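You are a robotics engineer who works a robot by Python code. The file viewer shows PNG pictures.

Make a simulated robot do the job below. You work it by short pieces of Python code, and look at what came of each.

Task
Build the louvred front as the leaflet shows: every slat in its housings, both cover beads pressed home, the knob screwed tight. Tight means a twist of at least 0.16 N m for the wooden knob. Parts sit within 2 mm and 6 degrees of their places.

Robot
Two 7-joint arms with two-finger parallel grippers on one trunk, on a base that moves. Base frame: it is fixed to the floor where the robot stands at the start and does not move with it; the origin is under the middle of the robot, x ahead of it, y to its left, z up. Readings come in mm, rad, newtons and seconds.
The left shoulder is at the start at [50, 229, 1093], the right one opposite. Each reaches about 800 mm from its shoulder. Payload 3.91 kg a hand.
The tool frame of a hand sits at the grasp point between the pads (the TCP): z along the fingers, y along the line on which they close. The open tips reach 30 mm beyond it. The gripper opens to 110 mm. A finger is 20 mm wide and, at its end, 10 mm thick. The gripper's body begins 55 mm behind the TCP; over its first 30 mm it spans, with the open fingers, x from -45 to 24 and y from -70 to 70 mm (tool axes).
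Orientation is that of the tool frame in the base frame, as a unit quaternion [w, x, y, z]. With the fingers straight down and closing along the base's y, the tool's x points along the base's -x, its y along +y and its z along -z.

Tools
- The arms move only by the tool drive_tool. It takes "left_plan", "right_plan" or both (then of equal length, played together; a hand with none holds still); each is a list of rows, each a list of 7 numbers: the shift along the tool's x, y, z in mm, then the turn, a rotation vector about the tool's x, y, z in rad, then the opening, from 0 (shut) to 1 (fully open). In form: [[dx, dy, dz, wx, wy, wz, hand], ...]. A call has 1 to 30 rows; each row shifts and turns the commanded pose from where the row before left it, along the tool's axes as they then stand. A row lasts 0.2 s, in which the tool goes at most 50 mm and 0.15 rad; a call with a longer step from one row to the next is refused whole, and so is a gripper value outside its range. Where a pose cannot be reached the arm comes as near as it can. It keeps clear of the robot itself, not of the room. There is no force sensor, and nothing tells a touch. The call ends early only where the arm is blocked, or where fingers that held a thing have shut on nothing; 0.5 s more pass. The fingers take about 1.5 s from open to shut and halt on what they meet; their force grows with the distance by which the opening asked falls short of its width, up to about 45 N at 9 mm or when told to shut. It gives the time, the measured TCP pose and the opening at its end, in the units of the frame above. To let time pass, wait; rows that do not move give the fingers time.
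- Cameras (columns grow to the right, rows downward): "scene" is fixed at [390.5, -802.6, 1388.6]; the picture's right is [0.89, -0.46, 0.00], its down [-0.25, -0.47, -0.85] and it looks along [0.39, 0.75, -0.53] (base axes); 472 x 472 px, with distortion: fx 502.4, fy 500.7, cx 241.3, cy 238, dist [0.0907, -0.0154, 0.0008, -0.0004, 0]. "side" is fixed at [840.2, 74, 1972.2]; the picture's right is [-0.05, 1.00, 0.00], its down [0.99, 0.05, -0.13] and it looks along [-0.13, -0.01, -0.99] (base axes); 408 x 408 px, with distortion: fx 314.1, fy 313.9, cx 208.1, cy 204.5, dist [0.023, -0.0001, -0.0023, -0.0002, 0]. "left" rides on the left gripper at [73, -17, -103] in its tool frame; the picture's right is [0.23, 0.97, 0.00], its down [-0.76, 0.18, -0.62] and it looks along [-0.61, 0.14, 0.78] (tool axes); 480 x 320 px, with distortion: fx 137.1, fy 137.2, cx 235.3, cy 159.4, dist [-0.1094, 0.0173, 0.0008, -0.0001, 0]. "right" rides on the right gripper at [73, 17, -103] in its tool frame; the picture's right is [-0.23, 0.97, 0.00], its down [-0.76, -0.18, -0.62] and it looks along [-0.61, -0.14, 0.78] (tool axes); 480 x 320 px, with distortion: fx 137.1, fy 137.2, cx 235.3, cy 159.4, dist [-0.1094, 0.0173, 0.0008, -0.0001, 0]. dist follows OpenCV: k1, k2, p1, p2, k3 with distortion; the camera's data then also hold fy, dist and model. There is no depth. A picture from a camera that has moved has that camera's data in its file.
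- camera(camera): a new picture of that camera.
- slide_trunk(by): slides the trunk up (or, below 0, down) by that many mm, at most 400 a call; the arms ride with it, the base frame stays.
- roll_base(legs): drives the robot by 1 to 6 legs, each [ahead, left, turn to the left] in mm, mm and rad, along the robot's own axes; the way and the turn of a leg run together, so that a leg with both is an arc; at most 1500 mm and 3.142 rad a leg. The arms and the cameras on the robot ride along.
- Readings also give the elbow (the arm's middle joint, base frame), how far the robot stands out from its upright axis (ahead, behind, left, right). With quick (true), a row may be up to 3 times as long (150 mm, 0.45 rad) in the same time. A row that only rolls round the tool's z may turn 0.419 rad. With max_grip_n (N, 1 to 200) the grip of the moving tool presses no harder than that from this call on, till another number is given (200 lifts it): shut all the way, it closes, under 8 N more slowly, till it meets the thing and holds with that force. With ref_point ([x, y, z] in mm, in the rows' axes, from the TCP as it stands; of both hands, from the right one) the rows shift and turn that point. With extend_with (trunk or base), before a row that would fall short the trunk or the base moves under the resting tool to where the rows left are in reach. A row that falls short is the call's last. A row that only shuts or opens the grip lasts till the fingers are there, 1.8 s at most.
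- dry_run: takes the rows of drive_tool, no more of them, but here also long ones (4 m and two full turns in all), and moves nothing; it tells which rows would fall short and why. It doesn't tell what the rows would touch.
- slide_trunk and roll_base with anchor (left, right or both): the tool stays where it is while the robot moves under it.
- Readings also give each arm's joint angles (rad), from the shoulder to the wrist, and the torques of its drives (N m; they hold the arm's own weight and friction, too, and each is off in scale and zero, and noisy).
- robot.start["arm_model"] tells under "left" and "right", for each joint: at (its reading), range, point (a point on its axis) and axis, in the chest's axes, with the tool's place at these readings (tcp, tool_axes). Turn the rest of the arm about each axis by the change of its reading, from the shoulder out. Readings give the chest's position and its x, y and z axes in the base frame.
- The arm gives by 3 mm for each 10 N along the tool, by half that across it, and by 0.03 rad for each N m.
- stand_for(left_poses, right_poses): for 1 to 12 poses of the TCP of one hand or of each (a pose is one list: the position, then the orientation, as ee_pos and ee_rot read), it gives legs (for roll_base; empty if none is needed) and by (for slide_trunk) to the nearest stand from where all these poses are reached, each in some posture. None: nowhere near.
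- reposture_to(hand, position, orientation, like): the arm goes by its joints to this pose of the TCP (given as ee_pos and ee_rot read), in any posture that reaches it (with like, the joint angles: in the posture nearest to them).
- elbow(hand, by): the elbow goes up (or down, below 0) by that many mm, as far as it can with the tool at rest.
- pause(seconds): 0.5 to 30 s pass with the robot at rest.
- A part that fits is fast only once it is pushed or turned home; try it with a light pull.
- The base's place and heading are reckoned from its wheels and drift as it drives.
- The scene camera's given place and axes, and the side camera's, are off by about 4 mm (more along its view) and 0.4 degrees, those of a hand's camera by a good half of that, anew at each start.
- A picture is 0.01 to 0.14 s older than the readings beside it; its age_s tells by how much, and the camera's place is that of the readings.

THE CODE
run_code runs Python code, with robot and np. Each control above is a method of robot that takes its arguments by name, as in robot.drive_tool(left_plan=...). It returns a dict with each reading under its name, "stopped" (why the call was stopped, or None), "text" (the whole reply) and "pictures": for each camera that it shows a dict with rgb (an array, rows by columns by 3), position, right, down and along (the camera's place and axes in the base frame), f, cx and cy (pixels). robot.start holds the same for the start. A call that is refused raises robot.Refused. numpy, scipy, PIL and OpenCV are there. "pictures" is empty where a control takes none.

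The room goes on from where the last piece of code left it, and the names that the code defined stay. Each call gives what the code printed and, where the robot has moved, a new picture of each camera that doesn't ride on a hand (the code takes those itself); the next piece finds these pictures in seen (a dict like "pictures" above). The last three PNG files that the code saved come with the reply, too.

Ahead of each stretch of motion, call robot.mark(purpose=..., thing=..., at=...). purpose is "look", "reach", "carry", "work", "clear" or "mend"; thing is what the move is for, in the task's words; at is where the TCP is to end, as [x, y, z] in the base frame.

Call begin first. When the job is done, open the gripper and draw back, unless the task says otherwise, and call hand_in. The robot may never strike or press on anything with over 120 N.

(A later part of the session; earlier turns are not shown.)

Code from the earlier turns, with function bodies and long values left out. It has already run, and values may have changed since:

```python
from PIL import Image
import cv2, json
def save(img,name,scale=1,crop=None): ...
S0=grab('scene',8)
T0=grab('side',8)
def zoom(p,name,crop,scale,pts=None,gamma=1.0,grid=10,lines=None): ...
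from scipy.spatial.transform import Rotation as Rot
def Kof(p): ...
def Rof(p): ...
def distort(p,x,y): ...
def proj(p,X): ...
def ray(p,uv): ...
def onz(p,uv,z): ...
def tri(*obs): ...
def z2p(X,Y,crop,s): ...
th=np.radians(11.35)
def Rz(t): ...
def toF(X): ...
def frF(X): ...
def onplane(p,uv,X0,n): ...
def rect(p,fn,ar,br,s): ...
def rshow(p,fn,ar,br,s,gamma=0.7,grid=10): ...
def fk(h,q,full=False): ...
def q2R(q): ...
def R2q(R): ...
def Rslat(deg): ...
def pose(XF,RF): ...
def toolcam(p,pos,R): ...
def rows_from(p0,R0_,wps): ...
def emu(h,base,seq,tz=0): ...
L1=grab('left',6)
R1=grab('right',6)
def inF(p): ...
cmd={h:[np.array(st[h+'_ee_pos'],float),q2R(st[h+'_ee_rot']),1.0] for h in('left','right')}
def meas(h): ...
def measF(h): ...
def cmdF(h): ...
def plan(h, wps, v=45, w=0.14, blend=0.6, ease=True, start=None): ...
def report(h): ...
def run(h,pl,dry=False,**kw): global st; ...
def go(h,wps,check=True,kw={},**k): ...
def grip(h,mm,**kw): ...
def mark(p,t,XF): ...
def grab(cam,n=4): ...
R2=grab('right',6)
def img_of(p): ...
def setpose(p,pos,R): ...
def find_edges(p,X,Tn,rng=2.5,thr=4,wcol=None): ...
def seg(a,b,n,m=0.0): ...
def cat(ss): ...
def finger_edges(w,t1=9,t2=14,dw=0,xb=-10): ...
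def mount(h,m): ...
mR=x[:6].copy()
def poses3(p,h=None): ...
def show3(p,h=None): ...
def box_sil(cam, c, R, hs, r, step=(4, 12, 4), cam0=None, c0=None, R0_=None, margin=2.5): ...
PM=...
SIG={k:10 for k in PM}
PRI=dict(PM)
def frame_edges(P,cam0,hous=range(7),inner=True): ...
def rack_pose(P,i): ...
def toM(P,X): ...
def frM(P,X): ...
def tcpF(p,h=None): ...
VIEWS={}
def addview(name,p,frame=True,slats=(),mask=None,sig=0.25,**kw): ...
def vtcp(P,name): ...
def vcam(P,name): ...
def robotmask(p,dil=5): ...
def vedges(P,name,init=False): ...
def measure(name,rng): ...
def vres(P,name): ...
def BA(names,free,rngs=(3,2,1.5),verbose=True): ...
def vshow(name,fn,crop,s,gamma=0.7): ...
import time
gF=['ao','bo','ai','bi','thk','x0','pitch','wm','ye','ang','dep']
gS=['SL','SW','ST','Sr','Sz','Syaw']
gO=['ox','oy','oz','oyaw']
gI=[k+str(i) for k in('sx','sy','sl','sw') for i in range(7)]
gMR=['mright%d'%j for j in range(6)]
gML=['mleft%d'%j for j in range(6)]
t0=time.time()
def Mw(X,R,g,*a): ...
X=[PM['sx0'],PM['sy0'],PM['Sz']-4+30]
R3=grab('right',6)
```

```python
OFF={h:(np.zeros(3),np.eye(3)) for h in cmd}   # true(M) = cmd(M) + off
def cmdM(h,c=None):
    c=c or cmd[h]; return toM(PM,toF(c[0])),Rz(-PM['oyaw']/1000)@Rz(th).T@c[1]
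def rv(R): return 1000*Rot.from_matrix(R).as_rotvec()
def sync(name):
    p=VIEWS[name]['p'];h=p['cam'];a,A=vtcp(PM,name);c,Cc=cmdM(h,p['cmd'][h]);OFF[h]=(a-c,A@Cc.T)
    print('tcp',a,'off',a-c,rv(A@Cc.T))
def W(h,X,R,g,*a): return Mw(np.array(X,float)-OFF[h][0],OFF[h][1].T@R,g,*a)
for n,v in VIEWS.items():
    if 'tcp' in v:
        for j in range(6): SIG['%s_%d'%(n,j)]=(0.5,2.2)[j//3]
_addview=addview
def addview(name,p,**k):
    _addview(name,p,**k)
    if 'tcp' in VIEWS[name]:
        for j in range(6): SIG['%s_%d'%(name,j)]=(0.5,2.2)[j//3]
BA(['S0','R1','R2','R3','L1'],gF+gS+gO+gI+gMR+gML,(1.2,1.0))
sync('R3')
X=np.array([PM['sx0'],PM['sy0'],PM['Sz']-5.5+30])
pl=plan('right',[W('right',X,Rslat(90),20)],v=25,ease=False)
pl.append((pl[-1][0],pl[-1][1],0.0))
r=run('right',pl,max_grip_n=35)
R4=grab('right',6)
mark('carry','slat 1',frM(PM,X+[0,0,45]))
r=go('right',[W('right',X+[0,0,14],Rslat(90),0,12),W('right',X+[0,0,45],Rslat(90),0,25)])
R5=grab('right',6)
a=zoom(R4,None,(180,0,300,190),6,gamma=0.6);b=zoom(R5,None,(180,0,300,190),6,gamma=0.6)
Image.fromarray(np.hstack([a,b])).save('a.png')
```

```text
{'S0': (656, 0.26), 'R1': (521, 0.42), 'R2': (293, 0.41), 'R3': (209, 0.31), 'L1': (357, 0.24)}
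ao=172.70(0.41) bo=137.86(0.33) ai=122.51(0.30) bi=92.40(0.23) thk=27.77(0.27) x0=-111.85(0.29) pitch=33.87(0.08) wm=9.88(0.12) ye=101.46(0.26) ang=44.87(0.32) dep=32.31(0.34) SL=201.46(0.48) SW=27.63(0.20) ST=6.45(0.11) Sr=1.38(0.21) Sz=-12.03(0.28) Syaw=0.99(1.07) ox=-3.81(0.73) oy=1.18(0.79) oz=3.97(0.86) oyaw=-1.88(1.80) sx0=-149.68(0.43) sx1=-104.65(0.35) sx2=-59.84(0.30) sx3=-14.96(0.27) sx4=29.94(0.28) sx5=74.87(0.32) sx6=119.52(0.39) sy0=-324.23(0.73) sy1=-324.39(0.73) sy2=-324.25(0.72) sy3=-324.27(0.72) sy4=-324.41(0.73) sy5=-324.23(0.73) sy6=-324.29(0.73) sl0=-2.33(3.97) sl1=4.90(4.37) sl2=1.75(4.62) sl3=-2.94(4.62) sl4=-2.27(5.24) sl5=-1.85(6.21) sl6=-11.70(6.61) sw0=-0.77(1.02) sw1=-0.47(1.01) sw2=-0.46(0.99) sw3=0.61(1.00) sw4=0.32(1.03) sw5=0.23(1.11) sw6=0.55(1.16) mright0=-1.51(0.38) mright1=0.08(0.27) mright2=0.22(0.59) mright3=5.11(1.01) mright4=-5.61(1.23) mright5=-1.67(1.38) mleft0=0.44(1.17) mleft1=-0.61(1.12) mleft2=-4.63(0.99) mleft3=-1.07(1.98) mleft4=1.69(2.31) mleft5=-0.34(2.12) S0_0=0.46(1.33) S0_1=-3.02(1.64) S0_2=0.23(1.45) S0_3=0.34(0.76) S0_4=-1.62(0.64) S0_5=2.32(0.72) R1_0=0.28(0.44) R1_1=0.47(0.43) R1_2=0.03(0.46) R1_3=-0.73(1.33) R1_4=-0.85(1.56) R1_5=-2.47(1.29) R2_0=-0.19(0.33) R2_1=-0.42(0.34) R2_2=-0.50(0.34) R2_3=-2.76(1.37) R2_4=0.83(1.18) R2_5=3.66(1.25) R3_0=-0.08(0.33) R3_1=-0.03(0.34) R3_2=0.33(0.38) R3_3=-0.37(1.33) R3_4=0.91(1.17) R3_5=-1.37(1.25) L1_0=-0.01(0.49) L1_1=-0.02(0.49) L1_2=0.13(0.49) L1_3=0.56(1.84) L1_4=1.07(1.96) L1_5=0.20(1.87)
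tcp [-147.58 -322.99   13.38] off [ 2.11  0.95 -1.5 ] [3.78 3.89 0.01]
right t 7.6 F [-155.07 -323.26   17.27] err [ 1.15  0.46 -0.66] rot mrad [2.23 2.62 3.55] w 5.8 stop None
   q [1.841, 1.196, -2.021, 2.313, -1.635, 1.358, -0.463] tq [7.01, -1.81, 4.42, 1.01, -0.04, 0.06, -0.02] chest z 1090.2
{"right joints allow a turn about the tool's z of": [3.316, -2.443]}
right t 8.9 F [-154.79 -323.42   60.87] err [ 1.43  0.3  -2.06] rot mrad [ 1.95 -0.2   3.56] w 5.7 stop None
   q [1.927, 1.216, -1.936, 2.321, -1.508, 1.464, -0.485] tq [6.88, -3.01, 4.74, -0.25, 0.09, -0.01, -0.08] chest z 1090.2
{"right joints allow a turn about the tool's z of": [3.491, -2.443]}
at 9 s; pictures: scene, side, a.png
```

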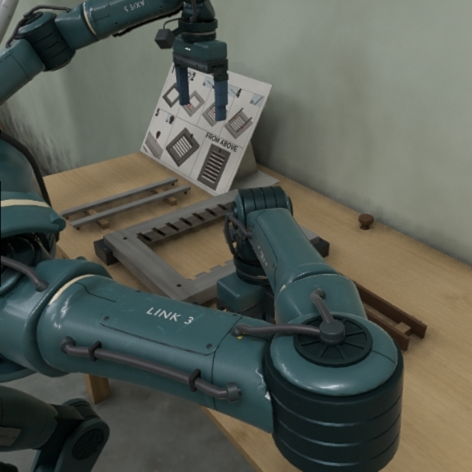

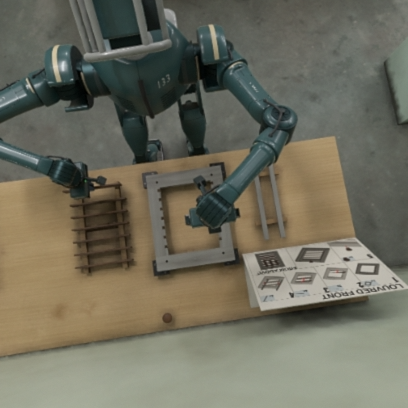

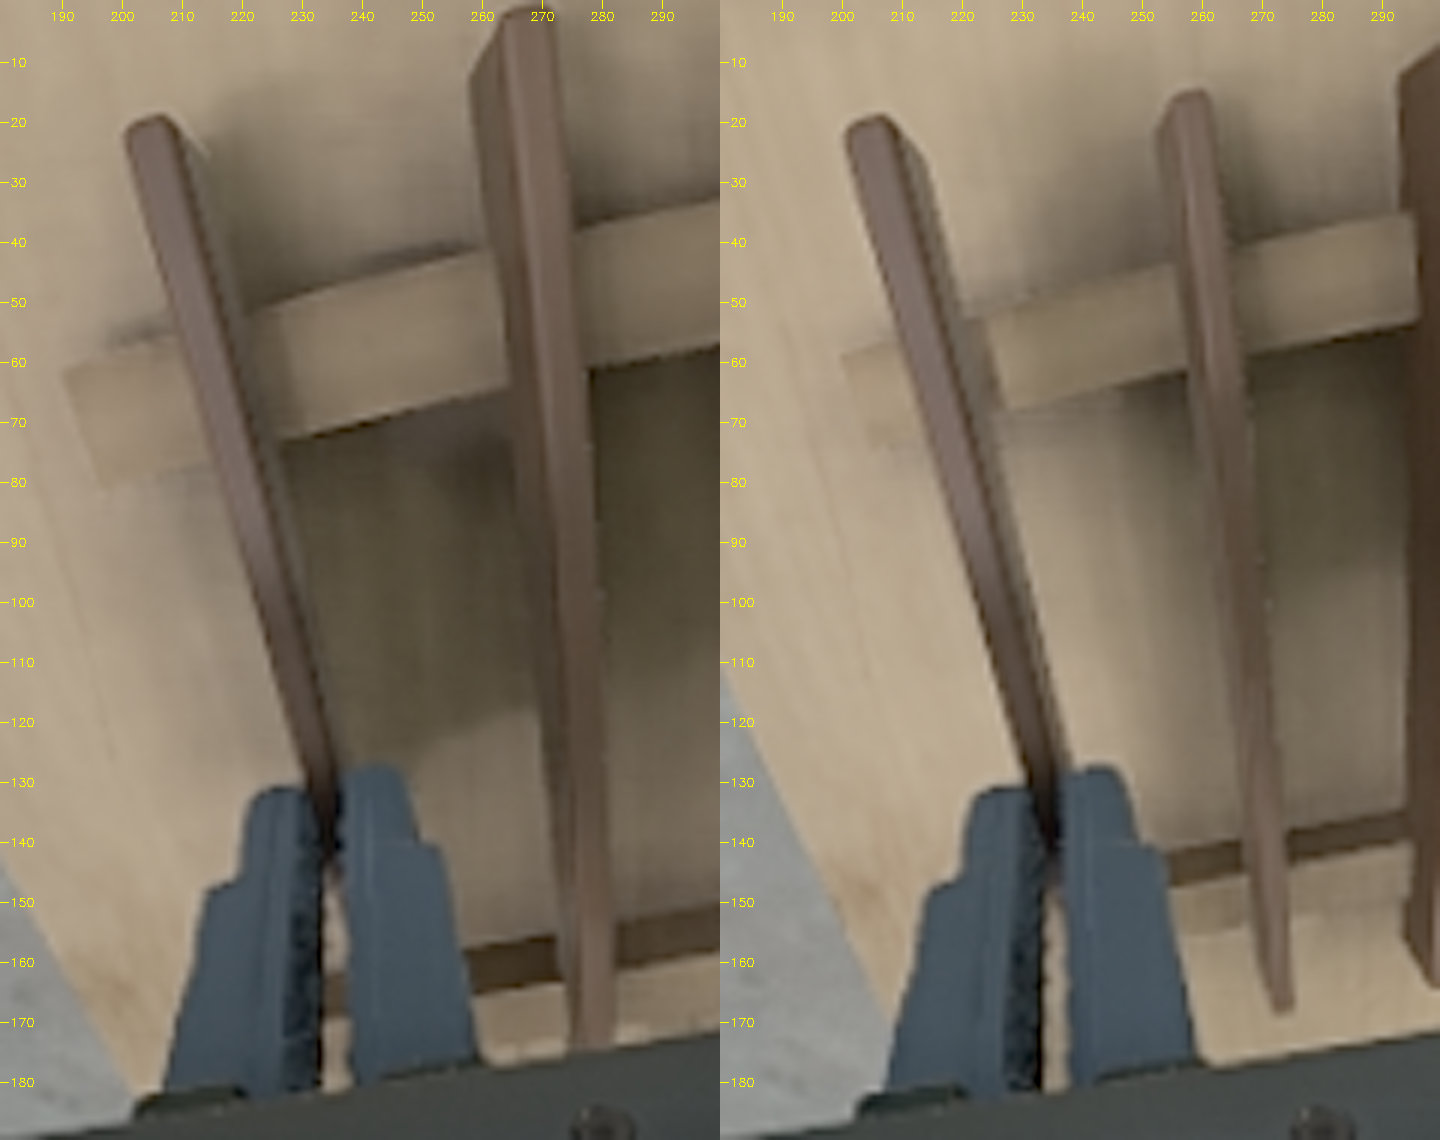

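```python
addview('R4',R4,frame=False,slats=range(7));addview('R5',R5,frame=False,slats=range(1,7))
BA(['R4','R5'],[],(3,2,1.2))
sync('R4')
def held_from_rack(name,i):
    a,A=vtcp(PM,name);c,R=rack_pose(PM,i)
    return A.T@(c-a), rv(A.T@R@Rslat(90))
hc,hr_=held_from_rack('R4',0);print(hc,hr_)
sync('R5')
def hframe(i):
    R=Rslat(45); return np.array([PM['x0']+PM['pitch']*i,0,0]),R   # axes: y_M, n (up), s (into housing)
def tcp_for(i,s,hc,hr=(0,0,0),n=0,y=0,deg=45):
    o,R=hframe(i); lead=o+R@[y,n,s]; Rs=Rslat(deg); cen=lead-Rs[:,2]*PM['SW']/2
    A=Rs@Rot.from_rotvec(np.array(hr)/1000).as_matrix().T
    return cen-A@hc,A
X,A=tcp_for(0,-11,hc);X2,_=tcp_for(0,-28,hc);print(X)
wps=[W('right',[-130,-160,80],Rslat(77),0),W('right',X2+[0,-8,0],Rslat(46),0),W('right',X,A,0,15)]
mark('carry','slat 1',frM(PM,X))
r=go('right',wps)
R6=grab('right',6);L6=grab('left',6);S6=grab('scene',4)
zoom(R6,'a.png',(80,0,480,200),4,gamma=0.6);zoom(L6,'b.png',(100,0,340,150),6,gamma=0.6);zoom(S6,'c.png',(85,170,340,340),6,gamma=0.7)
```

```text
{'R4': (204, 0.4), 'R5': (249, 0.37)}
R4_0=0.64(0.04) R4_1=0.85(0.10) R4_2=-0.13(0.13) R4_3=-0.72(0.74) R4_4=-2.62(0.65) R4_5=-3.50(0.37) R5_0=0.35(0.06) R5_1=-0.31(0.18) R5_2=0.21(0.19) R5_3=-0.02(0.94) R5_4=-0.11(0.68) R5_5=-1.63(0.59)
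tcp [-149.92 -323.39   13.05] off [ 1.88  1.78 -0.91] [ 1.93 -1.08 -0.29]
[-0.76  0.08 38.9 ] [ 2.63  1.86 -0.52]
tcp [-149.94 -324.89   57.84] off [ 1.85  0.29 -1.13] [ 2.78 -0.48  0.97]
[-156.96    0.76   45.  ]
right t 11.7 F [-160.47    2.47   49.87] err [ 2.16  0.53 -0.23] rot mrad [2.15 6.54 0.47] w 5.7 stop None
   q [1.857, -0.19, -1.93, 2.114, -2.107, 1.621, 0.817] tq [8.73, 2.71, 4.61, 0.09, -0.44, 0.53, -0.06] chest z 1093.0
{"right joints allow a turn about the tool's z of": [2.443, -2.094]}
at 12 s; pictures: scene, side, a.png, b.png, c.png
```

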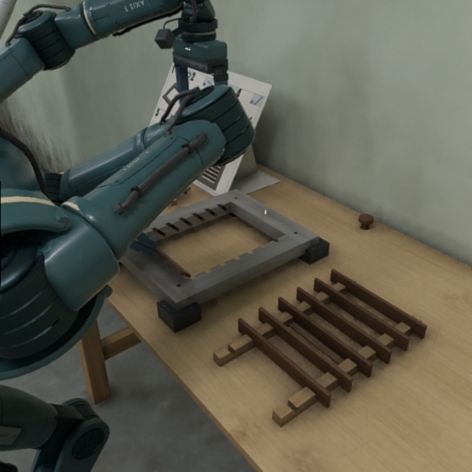

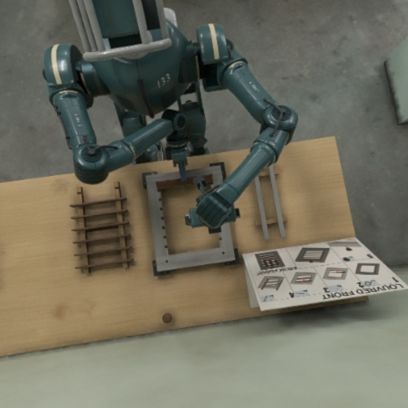

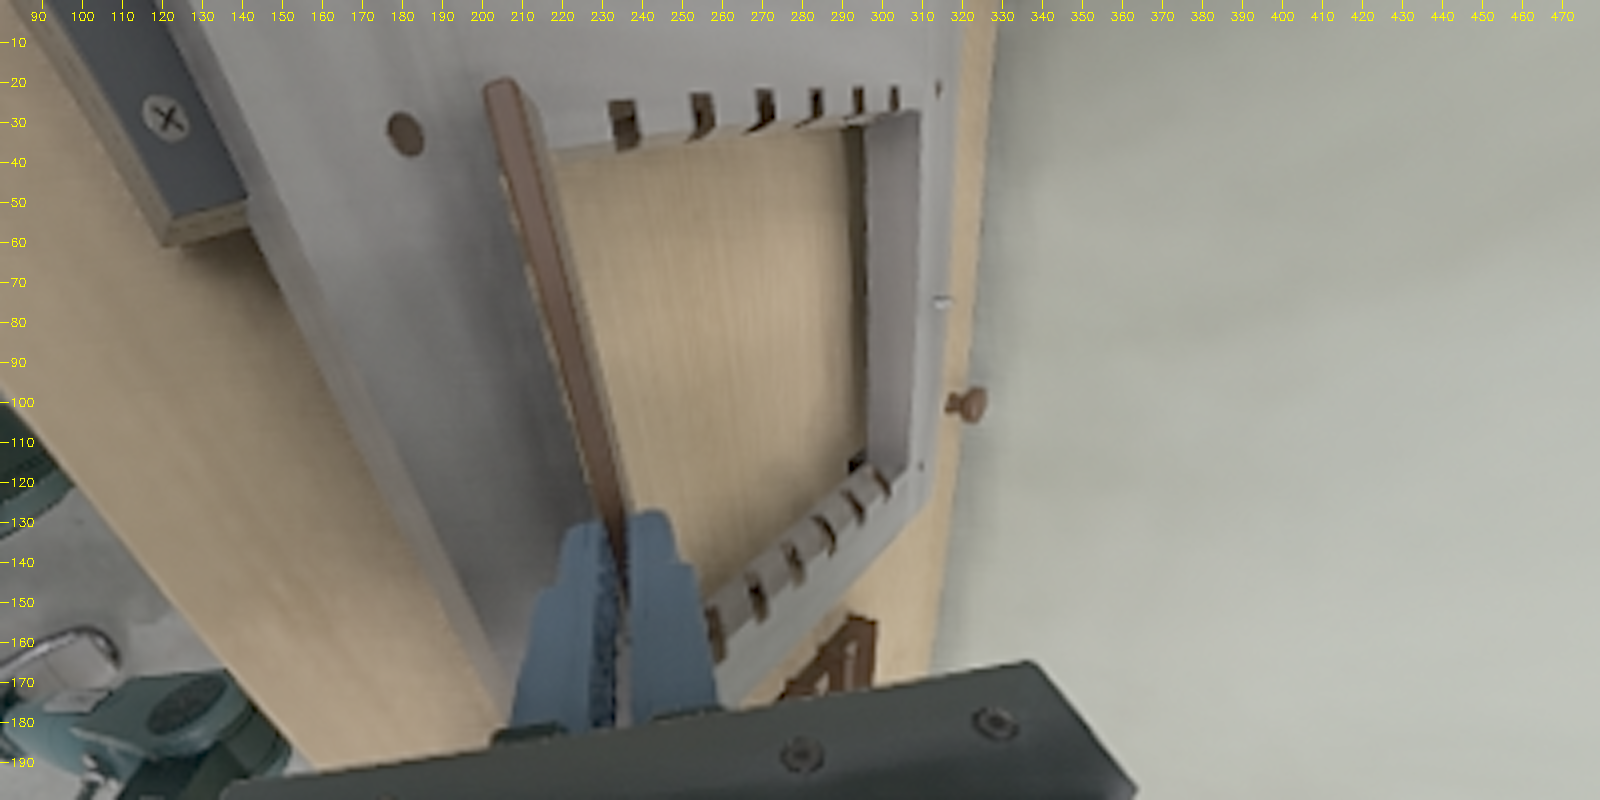

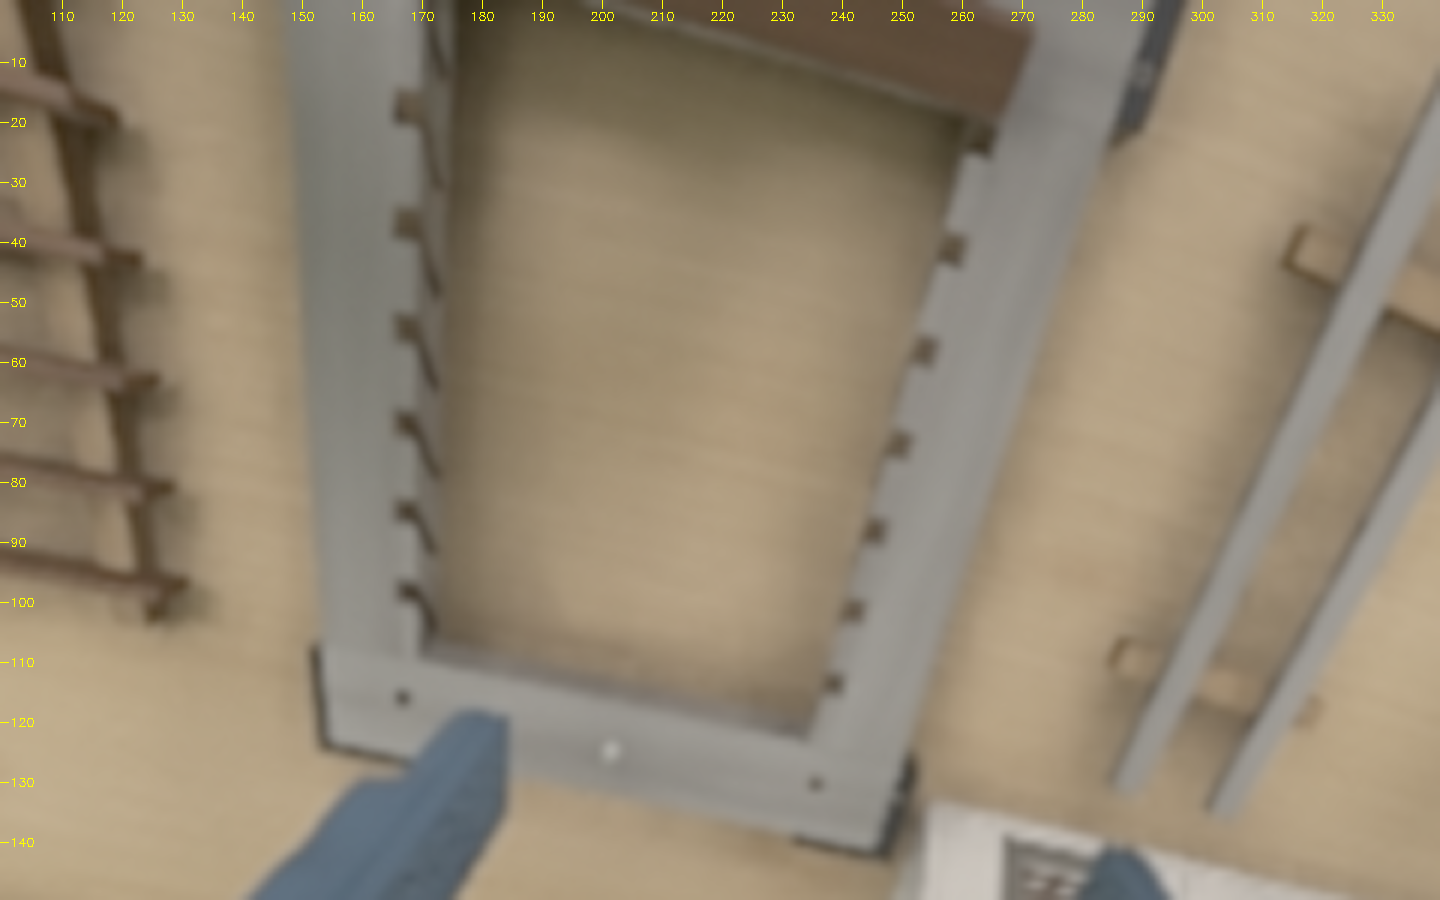

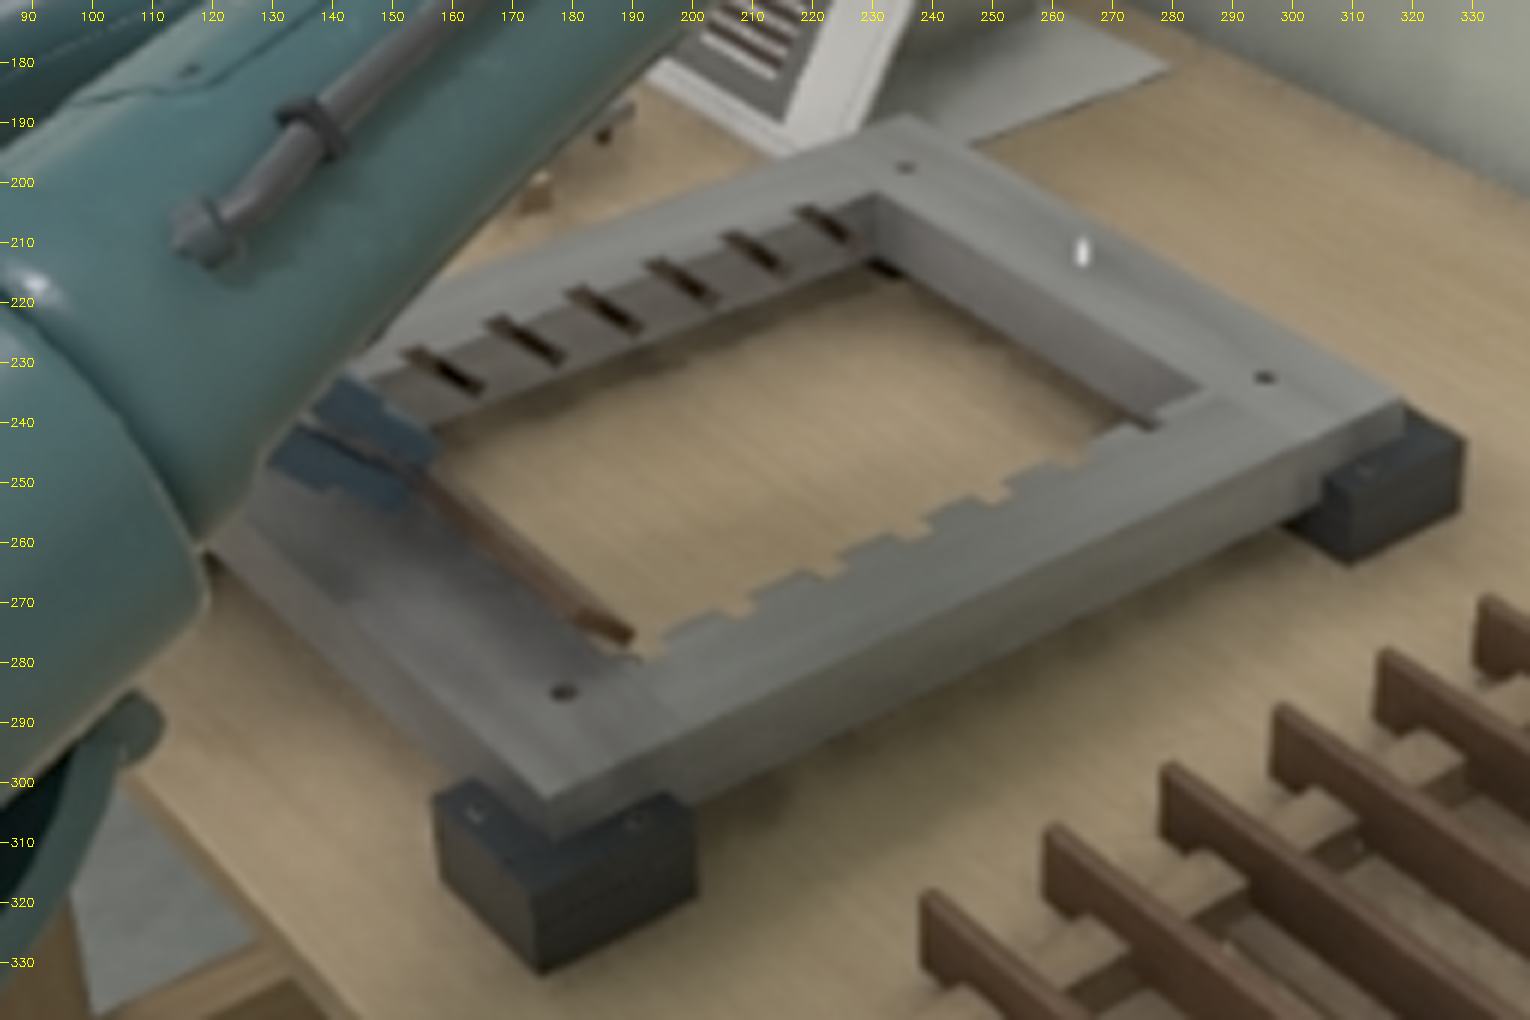

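```python
for k,v_,s_ in(('hx',143,3),('hy',100.5,3),('hr',4,1)): PM[k]=PRI[k]=v_;SIG[k]=s_
gF=gF+['hx','hy','hr']
_fe=frame_edges
def circle(c,r,n):
    a=np.arange(n)*2*np.pi/n; return np.array(c)+r*np.stack([np.cos(a),np.sin(a),0*a],1),np.stack([-np.sin(a),np.cos(a),0*a],1)
def frame_edges(P,cam0,hous=range(7),inner=True):
    return cat([_fe(P,cam0,hous,inner)]+[circle([a*P['hx'],b*P['hy'],0],P['hr'],8) for a in(-1,1) for b in(-1,1)])
def vcam(P,name):
    v=VIEWS[name];p=v['p'];name=v.get('same',name);v=VIEWS[name]
    if 'tcp' in v:
        h=p['cam'];t,R=mount(h,np.array([P['m%s%d'%(h,j)] for j in range(6)])); a,A=vtcp(P,name)
        q=setpose(p,a+A@t,A@R)
        q['f']=p['f']*(1+P['f'+h]/1000);q['fy']=p['fy']*(1+(P['f'+h]+P['g'+h])/1000);q['cx']=p['cx']+P['cx'+h];q['cy']=p['cy']+P['cy'+h]
        q['dist']=p['dist']+np.array([P['k'+h]/1000,0,0,0,0]);return q
    d=np.array([P['%s_%d'%(name,j)] for j in range(6)])
    return setpose(p,v['pose'][0]+d[:3],Rot.from_rotvec(d[3:]/1000).as_matrix()@v['pose'][1])
gKR=[];gKL=[]
for h,gk in(('right',gKR),('left',gKL)):
    for k,s_ in(('f',5),('g',1.5),('cx',0.7),('cy',0.7),('k',3)): PM[k+h]=PRI[k+h]=0.;SIG[k+h]=s_;gk.append(k+h)
def BA(names,free,rngs=(3,2,1.5),verbose=True):
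    free=list(free)+['%s_%d'%(n,j) for n in names for j in range(6) if not(VIEWS[n].get('fixed') or 'same' in VIEWS[n])]
    for rng in rngs:
        for n in names: measure(n,rng)
        for it in range(2):
            r0=[vres(PM,n) for n in names]; J=[]
            for k in free:
                P=dict(PM);P[k]+=0.01
                own=k.rsplit('_',1)[0] if '_' in k and k.rsplit('_',1)[0] in VIEWS else None
                J.append(np.concatenate([(vres(P,n)-r)/0.01 if own in(None,n,VIEWS[n].get('link'),VIEWS[n].get('same')) else 0*r for n,r in zip(names,r0)]))
            J=np.array(J).T;r=np.concatenate(r0);sg=np.array([SIG[k] for k in free]);x0=np.array([PM[k]-PRI[k] for k in free]);dx=0*x0
            for _ in range(8):
                e=r+J@dx;w=1/(1+(e/1.5)**2) if _>1 or it else 1/np.sqrt(1+e**2)
                A=J.T@(J*w[:,None])+np.diag(1/sg**2); dx=-np.linalg.solve(A,J.T@(w*r)+x0/sg**2)
            for k,d in zip(free,dx): PM[k]+=d
    sd=np.sqrt(np.diag(np.linalg.inv(A)))
    if verbose:
        print({n:(len(r),round(float(np.median(abs(r))),2)) for n,r in zip(names,r0)})
        if verbose!=2: print(' '.join('%s=%.2f(%.2f)'%(k,PM[k],s) for k,s in zip(free,sd)))
def newheld(key,hc,hr=(0,0,0),sig=(0.5,0.4,0.5,10,3,4)):
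    ks=['%s:%d'%(key,j) for j in range(6)]
    for k,v_,s_ in zip(ks,list(hc)+list(hr),sig): PM[k]=PRI[k]=float(v_);SIG[k]=s_
    return ks
def getheld(key,P=None):
    d=np.array([(P or PM)['%s:%d'%(key,j)] for j in range(6)]);return d[:3],d[3:]
def heldpose(P,key,vname):
    a,A=vtcp(P,vname);c,r=getheld(key,P);return a+A@c,A@Rot.from_rotvec(r/1000).as_matrix()
def hits(cam,X,c,R,hs):
    o=R.T@(cam-c);d=(X-cam)@R; d=np.where(abs(d)<1e-9,1e-9,d)
    t1=(-np.array(hs)-o)/d;t2=(np.array(hs)-o)/d
    tn_=np.minimum(t1,t2).max(1);tf=np.maximum(t1,t2).min(1)
    return (tn_<tf)&(tn_<1)&(tf>0)
def slat_hs(P): return np.array([P['SL']/2,P['ST']/2,P['SW']/2])
def held_opts(key,vname,hsf=slat_hs,step=(7,3,4),rk='Sr'):
    def extra(P,name,c,init):
        v=VIEWS[name];X,T,b0,_=box_sil(c['position'],*heldpose(P,key,vname),hsf(P),P[rk],step=step,cam0=None if init else v['b0']['h'])
        if init: v['b0']['h']=b0;v['nh']=len(X)
        return X,T
    def vis(P,name,c,X):
        v=VIEWS[name];ok=np.ones(len(X),bool);nh=v['nh']
        ok[:-nh]=~hits(c['position'],X[:-nh],*heldpose(P,key,vname),hsf(P)+2.5)
        a,A=vtcp(P,vname);w=VIEWS[vname]['p']['st'][VIEWS[vname]['p']['cam']+'_width']/2
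        ok&=~hits(c['position'],X,a+A@[0,0,-12],A,[12,w+16,44]); ok&=~hits(c['position'],X,a+A@[-10,0,-85],A,[36,68,32])
        return ok
    return dict(extra=extra,vis=vis,link=vname)
k1=newheld('s1',hc,(0,hr_[1],0))
addview('R5',R5,frame=False,slats=range(1,7),**held_opts('s1','R5'))
addview('R6',R6,**held_opts('s1','R6'))
addview('L6',L6,sig=0.35,**held_opts('s1','R6'))
addview('S6',S6,same='S0',**held_opts('s1','R6'))
BA(['R6'],k1,(3,2,1.5));BA(['R5','R6','L6','S6'],k1,(2,1.5))
def slat_err(key,vname,i):
    c,R=heldpose(PM,key,vname);o,Rh=hframe(i)
    for e,nm in((1,'left '),(-1,'right')): print(nm,'lead y,n,s',Rh.T@(c+R@[e*PM['SL']/2,0,PM['SW']/2]-o))
    print('rot (about y,n,s)',rv(Rh.T@R),'ye',round(PM['ye'],2))
slat_err('s1','R6',0)
PRI['ST']=6;SIG['ST']=0.1
for j in range(6): SIG['mright%d'%j]=(1,0.6,1,3,4,3)[j]
ALLV=['S0','R1','R2','R3','R4','R5','R6','L1','L6','S6']
BA(ALLV,gF+gS+gO+gI+gMR+gML+gKR+gKL+k1,(1.5,1.1))
slat_err('s1','R6',0);sync('R6')
vshow('R6','a.png',(130,0,340,180),7);vshow('S6','b.png',(120,225,220,300),14)
```

```text
{'R6': (258, 0.56)}
s1:0=-1.02(0.16) s1:1=0.18(0.13) s1:2=38.95(0.48) s1:3=-12.34(4.10) s1:4=1.76(2.94) s1:5=-0.01(1.66) R6_0=1.11(0.10) R6_1=-0.65(0.12) R6_2=0.18(0.17) R6_3=-0.01(0.66) R6_4=-1.38(0.69) R6_5=-2.40(0.53)
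{'R5': (260, 0.36), 'R6': (257, 0.58), 'L6': (210, 0.26), 'S6': (306, 0.29)}
s1:0=-0.90(0.12) s1:1=0.12(0.07) s1:2=39.18(0.34) s1:3=-17.82(2.88) s1:4=1.98(2.64) s1:5=0.52(0.81) R5_0=0.36(0.07) R5_1=-0.29(0.18) R5_2=0.12(0.21) R5_3=0.11(0.96) R5_4=-0.34(0.75) R5_5=-1.64(0.62) R6_0=1.14(0.10) R6_1=-0.65(0.11) R6_2=0.16(0.16) R6_3=-0.01(0.65) R6_4=-1.39(0.66) R6_5=-2.38(0.51) L6_0=-0.23(0.36) L6_1=0.19(0.36) L6_2=0.19(0.27) L6_3=0.45(1.27) L6_4=0.87(1.30) L6_5=0.57(0.74)
left  lead y,n,s [100.47   1.89 -10.61]
right lead y,n,s [-100.99    1.37  -10.73]
rot (about y,n,s) [-13.12  -0.62   2.6 ] ye 101.46
{'S0': (690, 0.26), 'R1': (542, 0.39), 'R2': (295, 0.37), 'R3': (212, 0.35), 'R4': (202, 0.36), 'R5': (260, 0.31), 'R6': (256, 0.51), 'L1': (385, 0.23), 'L6': (211, 0.22), 'S6': (310, 0.25)}
ao=172.75(0.28) bo=138.00(0.22) ai=122.60(0.21) bi=92.59(0.15) thk=27.80(0.22) x0=-111.93(0.20) pitch=33.91(0.06) wm=9.96(0.08) ye=101.60(0.17) ang=44.89(0.22) dep=32.21(0.24) hx=142.72(0.24) hy=100.35(0.17) hr=3.82(0.06) SL=201.65(0.35) SW=27.45(0.16) ST=6.29(0.07) Sr=1.11(0.15) Sz=-12.04(0.25) Syaw=1.13(1.00) ox=-4.69(0.53) oy=2.06(0.54) oz=3.62(0.55) oyaw=0.19(1.44) sx0=-149.85(0.31) sx1=-104.61(0.26) sx2=-59.79(0.24) sx3=-14.94(0.23) sx4=29.92(0.25) sx5=74.90(0.29) sx6=119.45(0.34) sy0=-324.61(0.46) sy1=-324.69(0.46) sy2=-324.62(0.46) sy3=-324.63(0.47) sy4=-324.78(0.47) sy5=-324.63(0.48) sy6=-324.75(0.48) sl0=-7.49(3.67) sl1=8.09(3.39) sl2=4.49(3.77) sl3=-3.25(3.91) sl4=-6.63(4.57) sl5=-4.21(5.44) sl6=-14.04(5.94) sw0=0.21(1.01) sw1=-0.39(0.95) sw2=-0.53(0.94) sw3=0.87(0.95) sw4=0.43(0.97) sw5=-0.42(1.05) sw6=-0.16(1.14) mright0=-1.24(0.43) mright1=-0.43(0.33) mright2=0.75(0.53) mright3=5.16(1.07) mright4=-1.20(1.50) mright5=-1.71(1.49) mleft0=0.32(1.11) mleft1=-0.79(1.02) mleft2=-4.27(1.40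) mleft3=-0.67(1.82) mleft4=1.54(2.31) mleft5=-1.49(1.80) fright=-0.08(1.10) gright=-0.31(0.83) cxright=-0.61(0.16) cyright=-0.79(0.25) kright=0.13(0.33) fleft=-3.51(2.70) gleft=-0.26(1.27) cxleft=-0.74(0.32) cyleft=0.14(0.41) kleft=0.09(0.65) s1:0=-0.86(0.35) s1:1=0.13(0.27) s1:2=39.06(0.43) s1:3=-22.84(3.55) s1:4=2.06(2.65) s1:5=-0.98(1.63) S0_0=0.42(1.00) S0_1=-3.96(1.10) S0_2=1.03(0.99) S0_3=0.42(0.57) S0_4=-1.13(0.51) S0_5=2.59(0.55) R1_0=0.14(0.43) R1_1=0.10(0.42) R1_2=0.10(0.42) R1_3=-1.08(1.23) R1_4=0.73(1.46) R1_5=-1.24(1.01) R2_0=-0.54(0.24) R2_1=-0.39(0.26) R2_2=-0.44(0.26) R2_3=-2.15(1.20) R2_4=0.99(1.08) R2_5=5.06(0.97) R3_0=-0.35(0.24) R3_1=0.01(0.26) R3_2=0.34(0.27) R3_3=0.02(1.16) R3_4=0.03(1.11) R3_5=0.35(0.96) R4_0=0.39(0.24) R4_1=0.87(0.26) R4_2=-0.13(0.27) R4_3=-0.22(1.16) R4_4=-3.48(1.11) R4_5=-1.76(0.97) R5_0=0.03(0.24) R5_1=-0.29(0.29) R5_2=0.13(0.29) R5_3=0.68(1.27) R5_4=-0.37(1.13) R5_5=-0.11(1.06) R6_0=0.35(0.41) R6_1=-0.27(0.42) R6_2=-0.13(0.36) R6_3=1.22(1.26) R6_4=0.53(1.18) R6_5=-0.88(1.25) L1_0=0.04(0.43) L1_1=-0.11(0.43) L1_2=0.09(0.40) L1_3=0.33(1.59) L1_4=0.40(1.71) L1_5=0.55(1.47) L6_0=-0.05(0.43) L6_1=0.09(0.43) L6_2=0.02(0.40) L6_3=0.02(1.72) L6_4=0.58(1.74) L6_5=0.28(1.51)
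left  lead y,n,s [100.45   2.   -10.79]
right lead y,n,s [-101.2     1.53  -10.81]
rot (about y,n,s) [-16.22  -0.08   2.36] ye 101.6
tcp [-155.71    0.57   46.14] off [ 2.23  0.65 -0.35] [ 3.67  6.13 -0.84]
at 12 s; pictures: a.png, b.png
```

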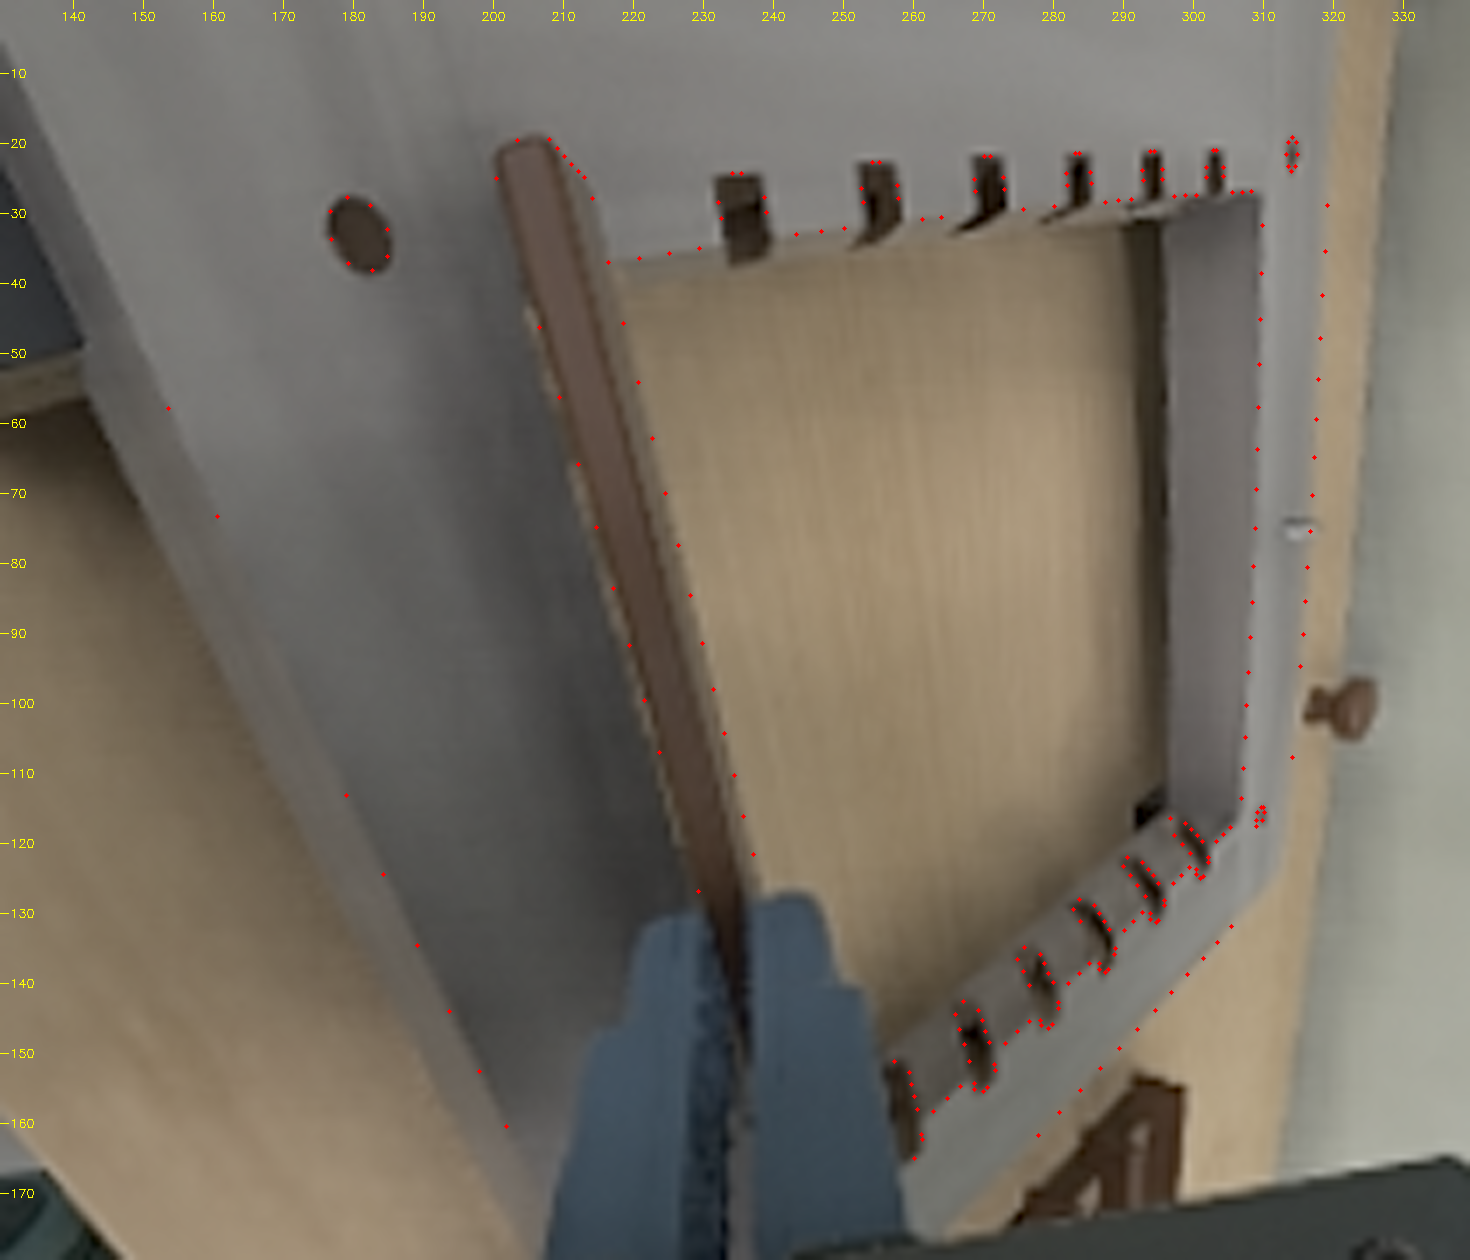

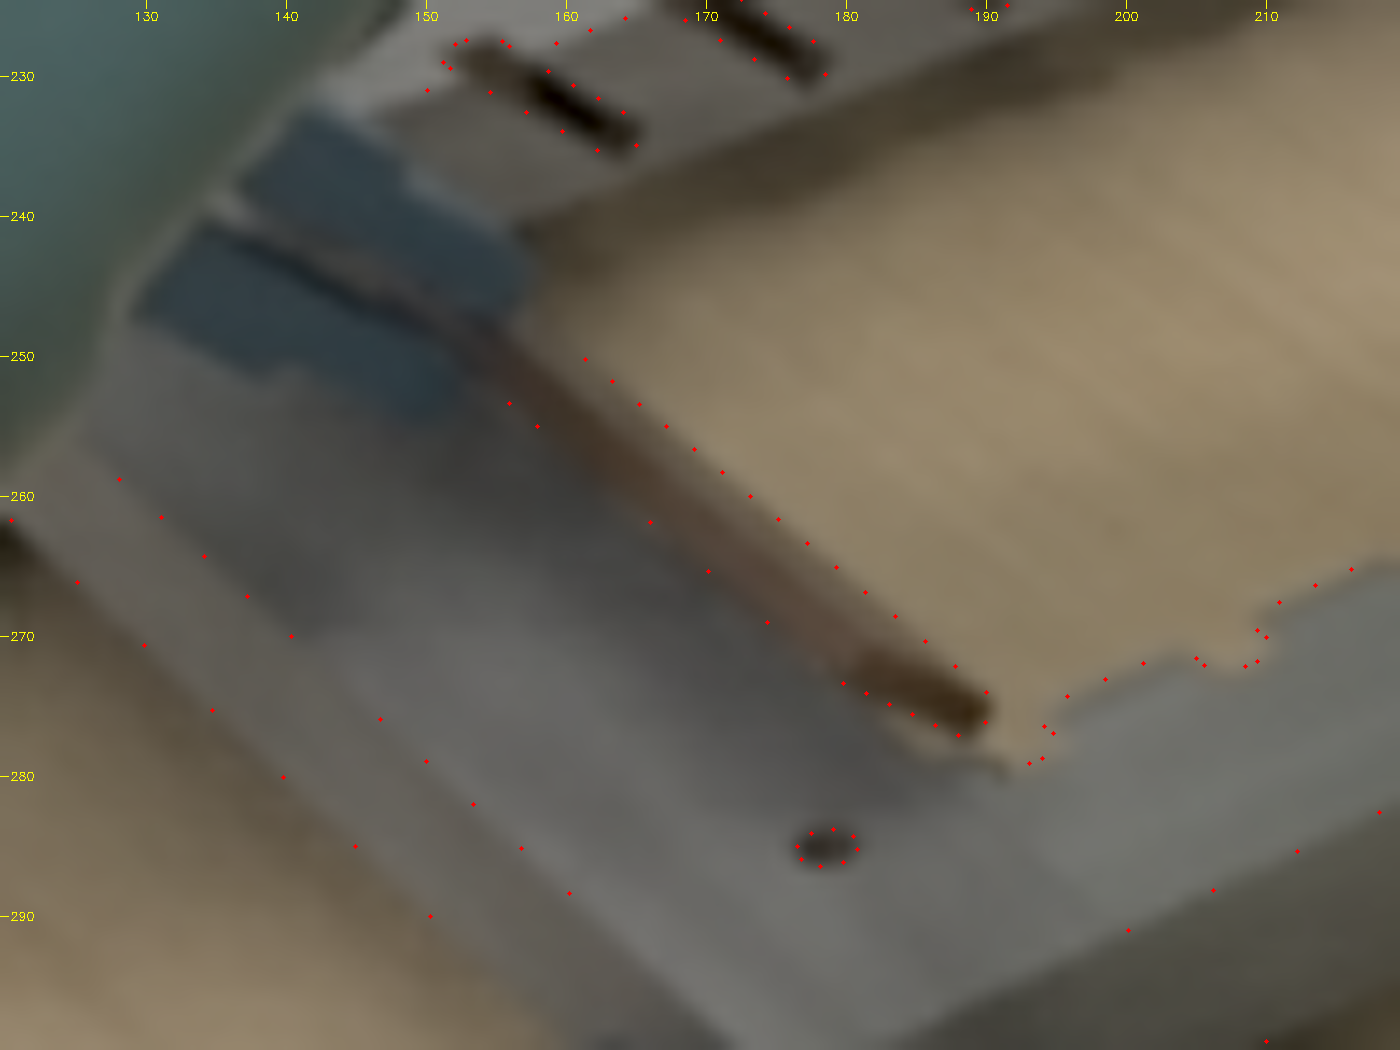

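```python
def look(tag,key,i,cams=('right','left','scene'),hous=None,show=True):
    ps={c:grab(c,5 if c!='scene' else 3) for c in cams}; ns=[]
    hous=range(7) if hous is None else hous
    addview('R'+tag,ps['right'],hous=hous,**held_opts(key,'R'+tag));ns.append('R'+tag)
    if 'left' in ps: addview('L'+tag,ps['left'],sig=0.35,hous=hous,**held_opts(key,'R'+tag));ns.append('L'+tag)
    if 'scene' in ps: addview('S'+tag,ps['scene'],same='S0',frame=False,**held_opts(key,'R'+tag));ns.append('S'+tag)
    ks=['%s:%d'%(key,j) for j in range(6)]
    BA(ns[:1],ks,(3,2),False);BA(ns,ks,(2,1.3),2)
    print('held',*getheld(key));slat_err(key,'R'+tag,i);sync('R'+tag)
    if show:
        vshow('R'+tag,'a.png',(130,0,340,180),5)
        if 'scene' in ps:
            u=proj(vcam(PM,'S0'),hframe(i)[0]+[0,-30,10]).astype(int)
            zoom(ps['scene'],'b.png',(u[0]-55,u[1]-35,u[0]+45,u[1]+35),10,gamma=0.7)
    return ps
def Ws(key,i,s,n=0,y=0,deg=45,g=0,v=None):
    hc,hr_=getheld(key); X,A=tcp_for(i,s,hc,hr_*[0.3,1,1],n,y,deg)
    return W('right',X,A,g,*([v] if v else []))
mark('carry','slat 1',Ws('s1',0,7)[0])
r=go('right',[Ws('s1',0,-5,0.8),Ws('s1',0,-1,0.5)],v=5)
ps=look('7','s1',0)
```

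```text
right t 12.6 F [-155.62    2.73   43.07] err [0.81 0.4  0.63] rot mrad [ 3.8   6.31 -1.25] w 5.7 stop None
   q [1.845, -0.192, -1.955, 2.1, -2.128, 1.606, 0.813] tq [8.43, 2.25, 4.29, -0.07, -0.49, 0.47, -0.04] chest z 1093.0
{"right joints allow a turn about the tool's z of": [2.443, -1.92]}
{'R7': (258, 0.5), 'L7': (210, 0.25), 'S7': (32, 0.23)}
held [-0.86  0.39 39.25] [-1.56  0.9  -1.7 ]
left  lead y,n,s [100.63  -0.14  -2.73]
right lead y,n,s [-101.02   -0.3    -2.82]
rot (about y,n,s) [ 5.35 -0.46  0.84] ye 101.6
tcp [-151.54    0.72   39.24] off [0.2  0.43 0.41] [ 5.27  6.19 -1.44]
at 13 s; pictures: scene, side, a.png, b.png
```

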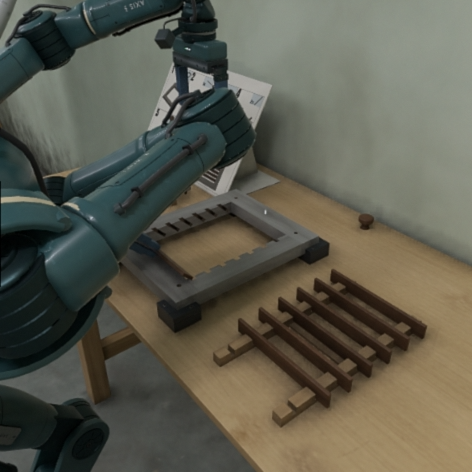

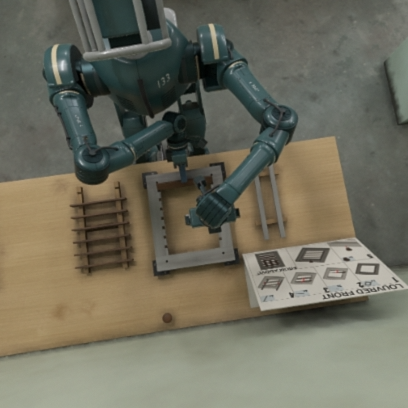

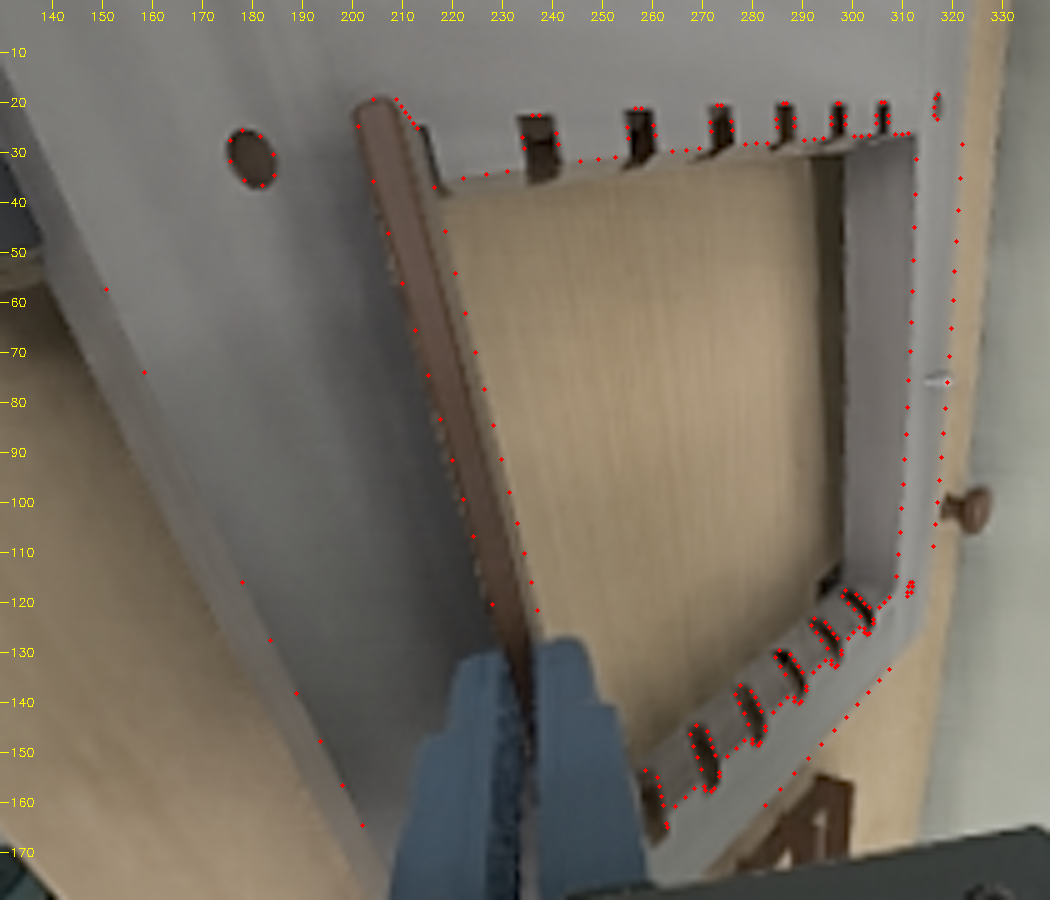

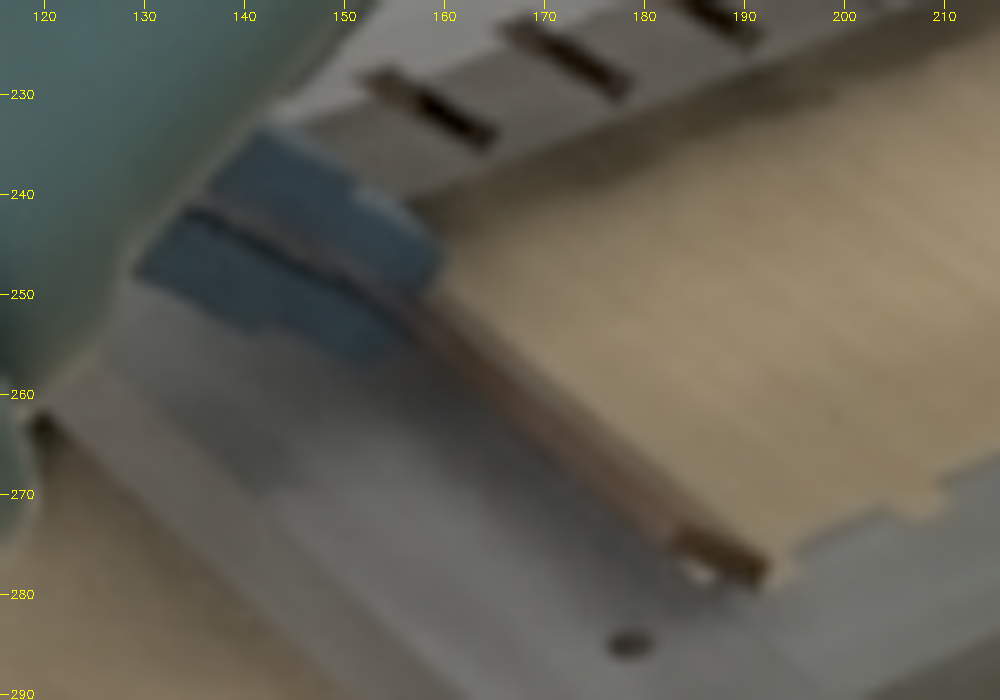

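```python
r=go('right',[Ws('s1',0,2,0.2)],v=5)
ps=look('8','s1',0)
```

```text
right t 13.5 F [-153.01    3.53   39.77] err [-0.03  1.03  0.64] rot mrad [ 4.58 -0.75 -3.01] w 5.7 stop None
   q [1.841, -0.195, -1.97, 2.091, -2.145, 1.6, 0.819] tq [8.47, 2.53, 4.4, -0.23, -0.47, 0.53, -0.11] chest z 1093.0
{"right joints allow a turn about the tool's z of": [2.618, -1.745]}
{'R8': (255, 0.46), 'L8': (214, 0.22), 'S8': (35, 0.54)}
held [-0.78  0.   39.37] [-28.28  -1.09  -0.48]
left  lead y,n,s [101.28   0.83   3.15]
right lead y,n,s [-100.36    0.42    2.68]
rot (about y,n,s) [-33.43  -2.38   2.  ] ye 101.6
tcp [-147.44    1.32   35.45] off [ 0.87  0.85 -0.07] [ 5.58  0.57 -2.24]
at 14 s; pictures: scene, side, a.png, b.png
```

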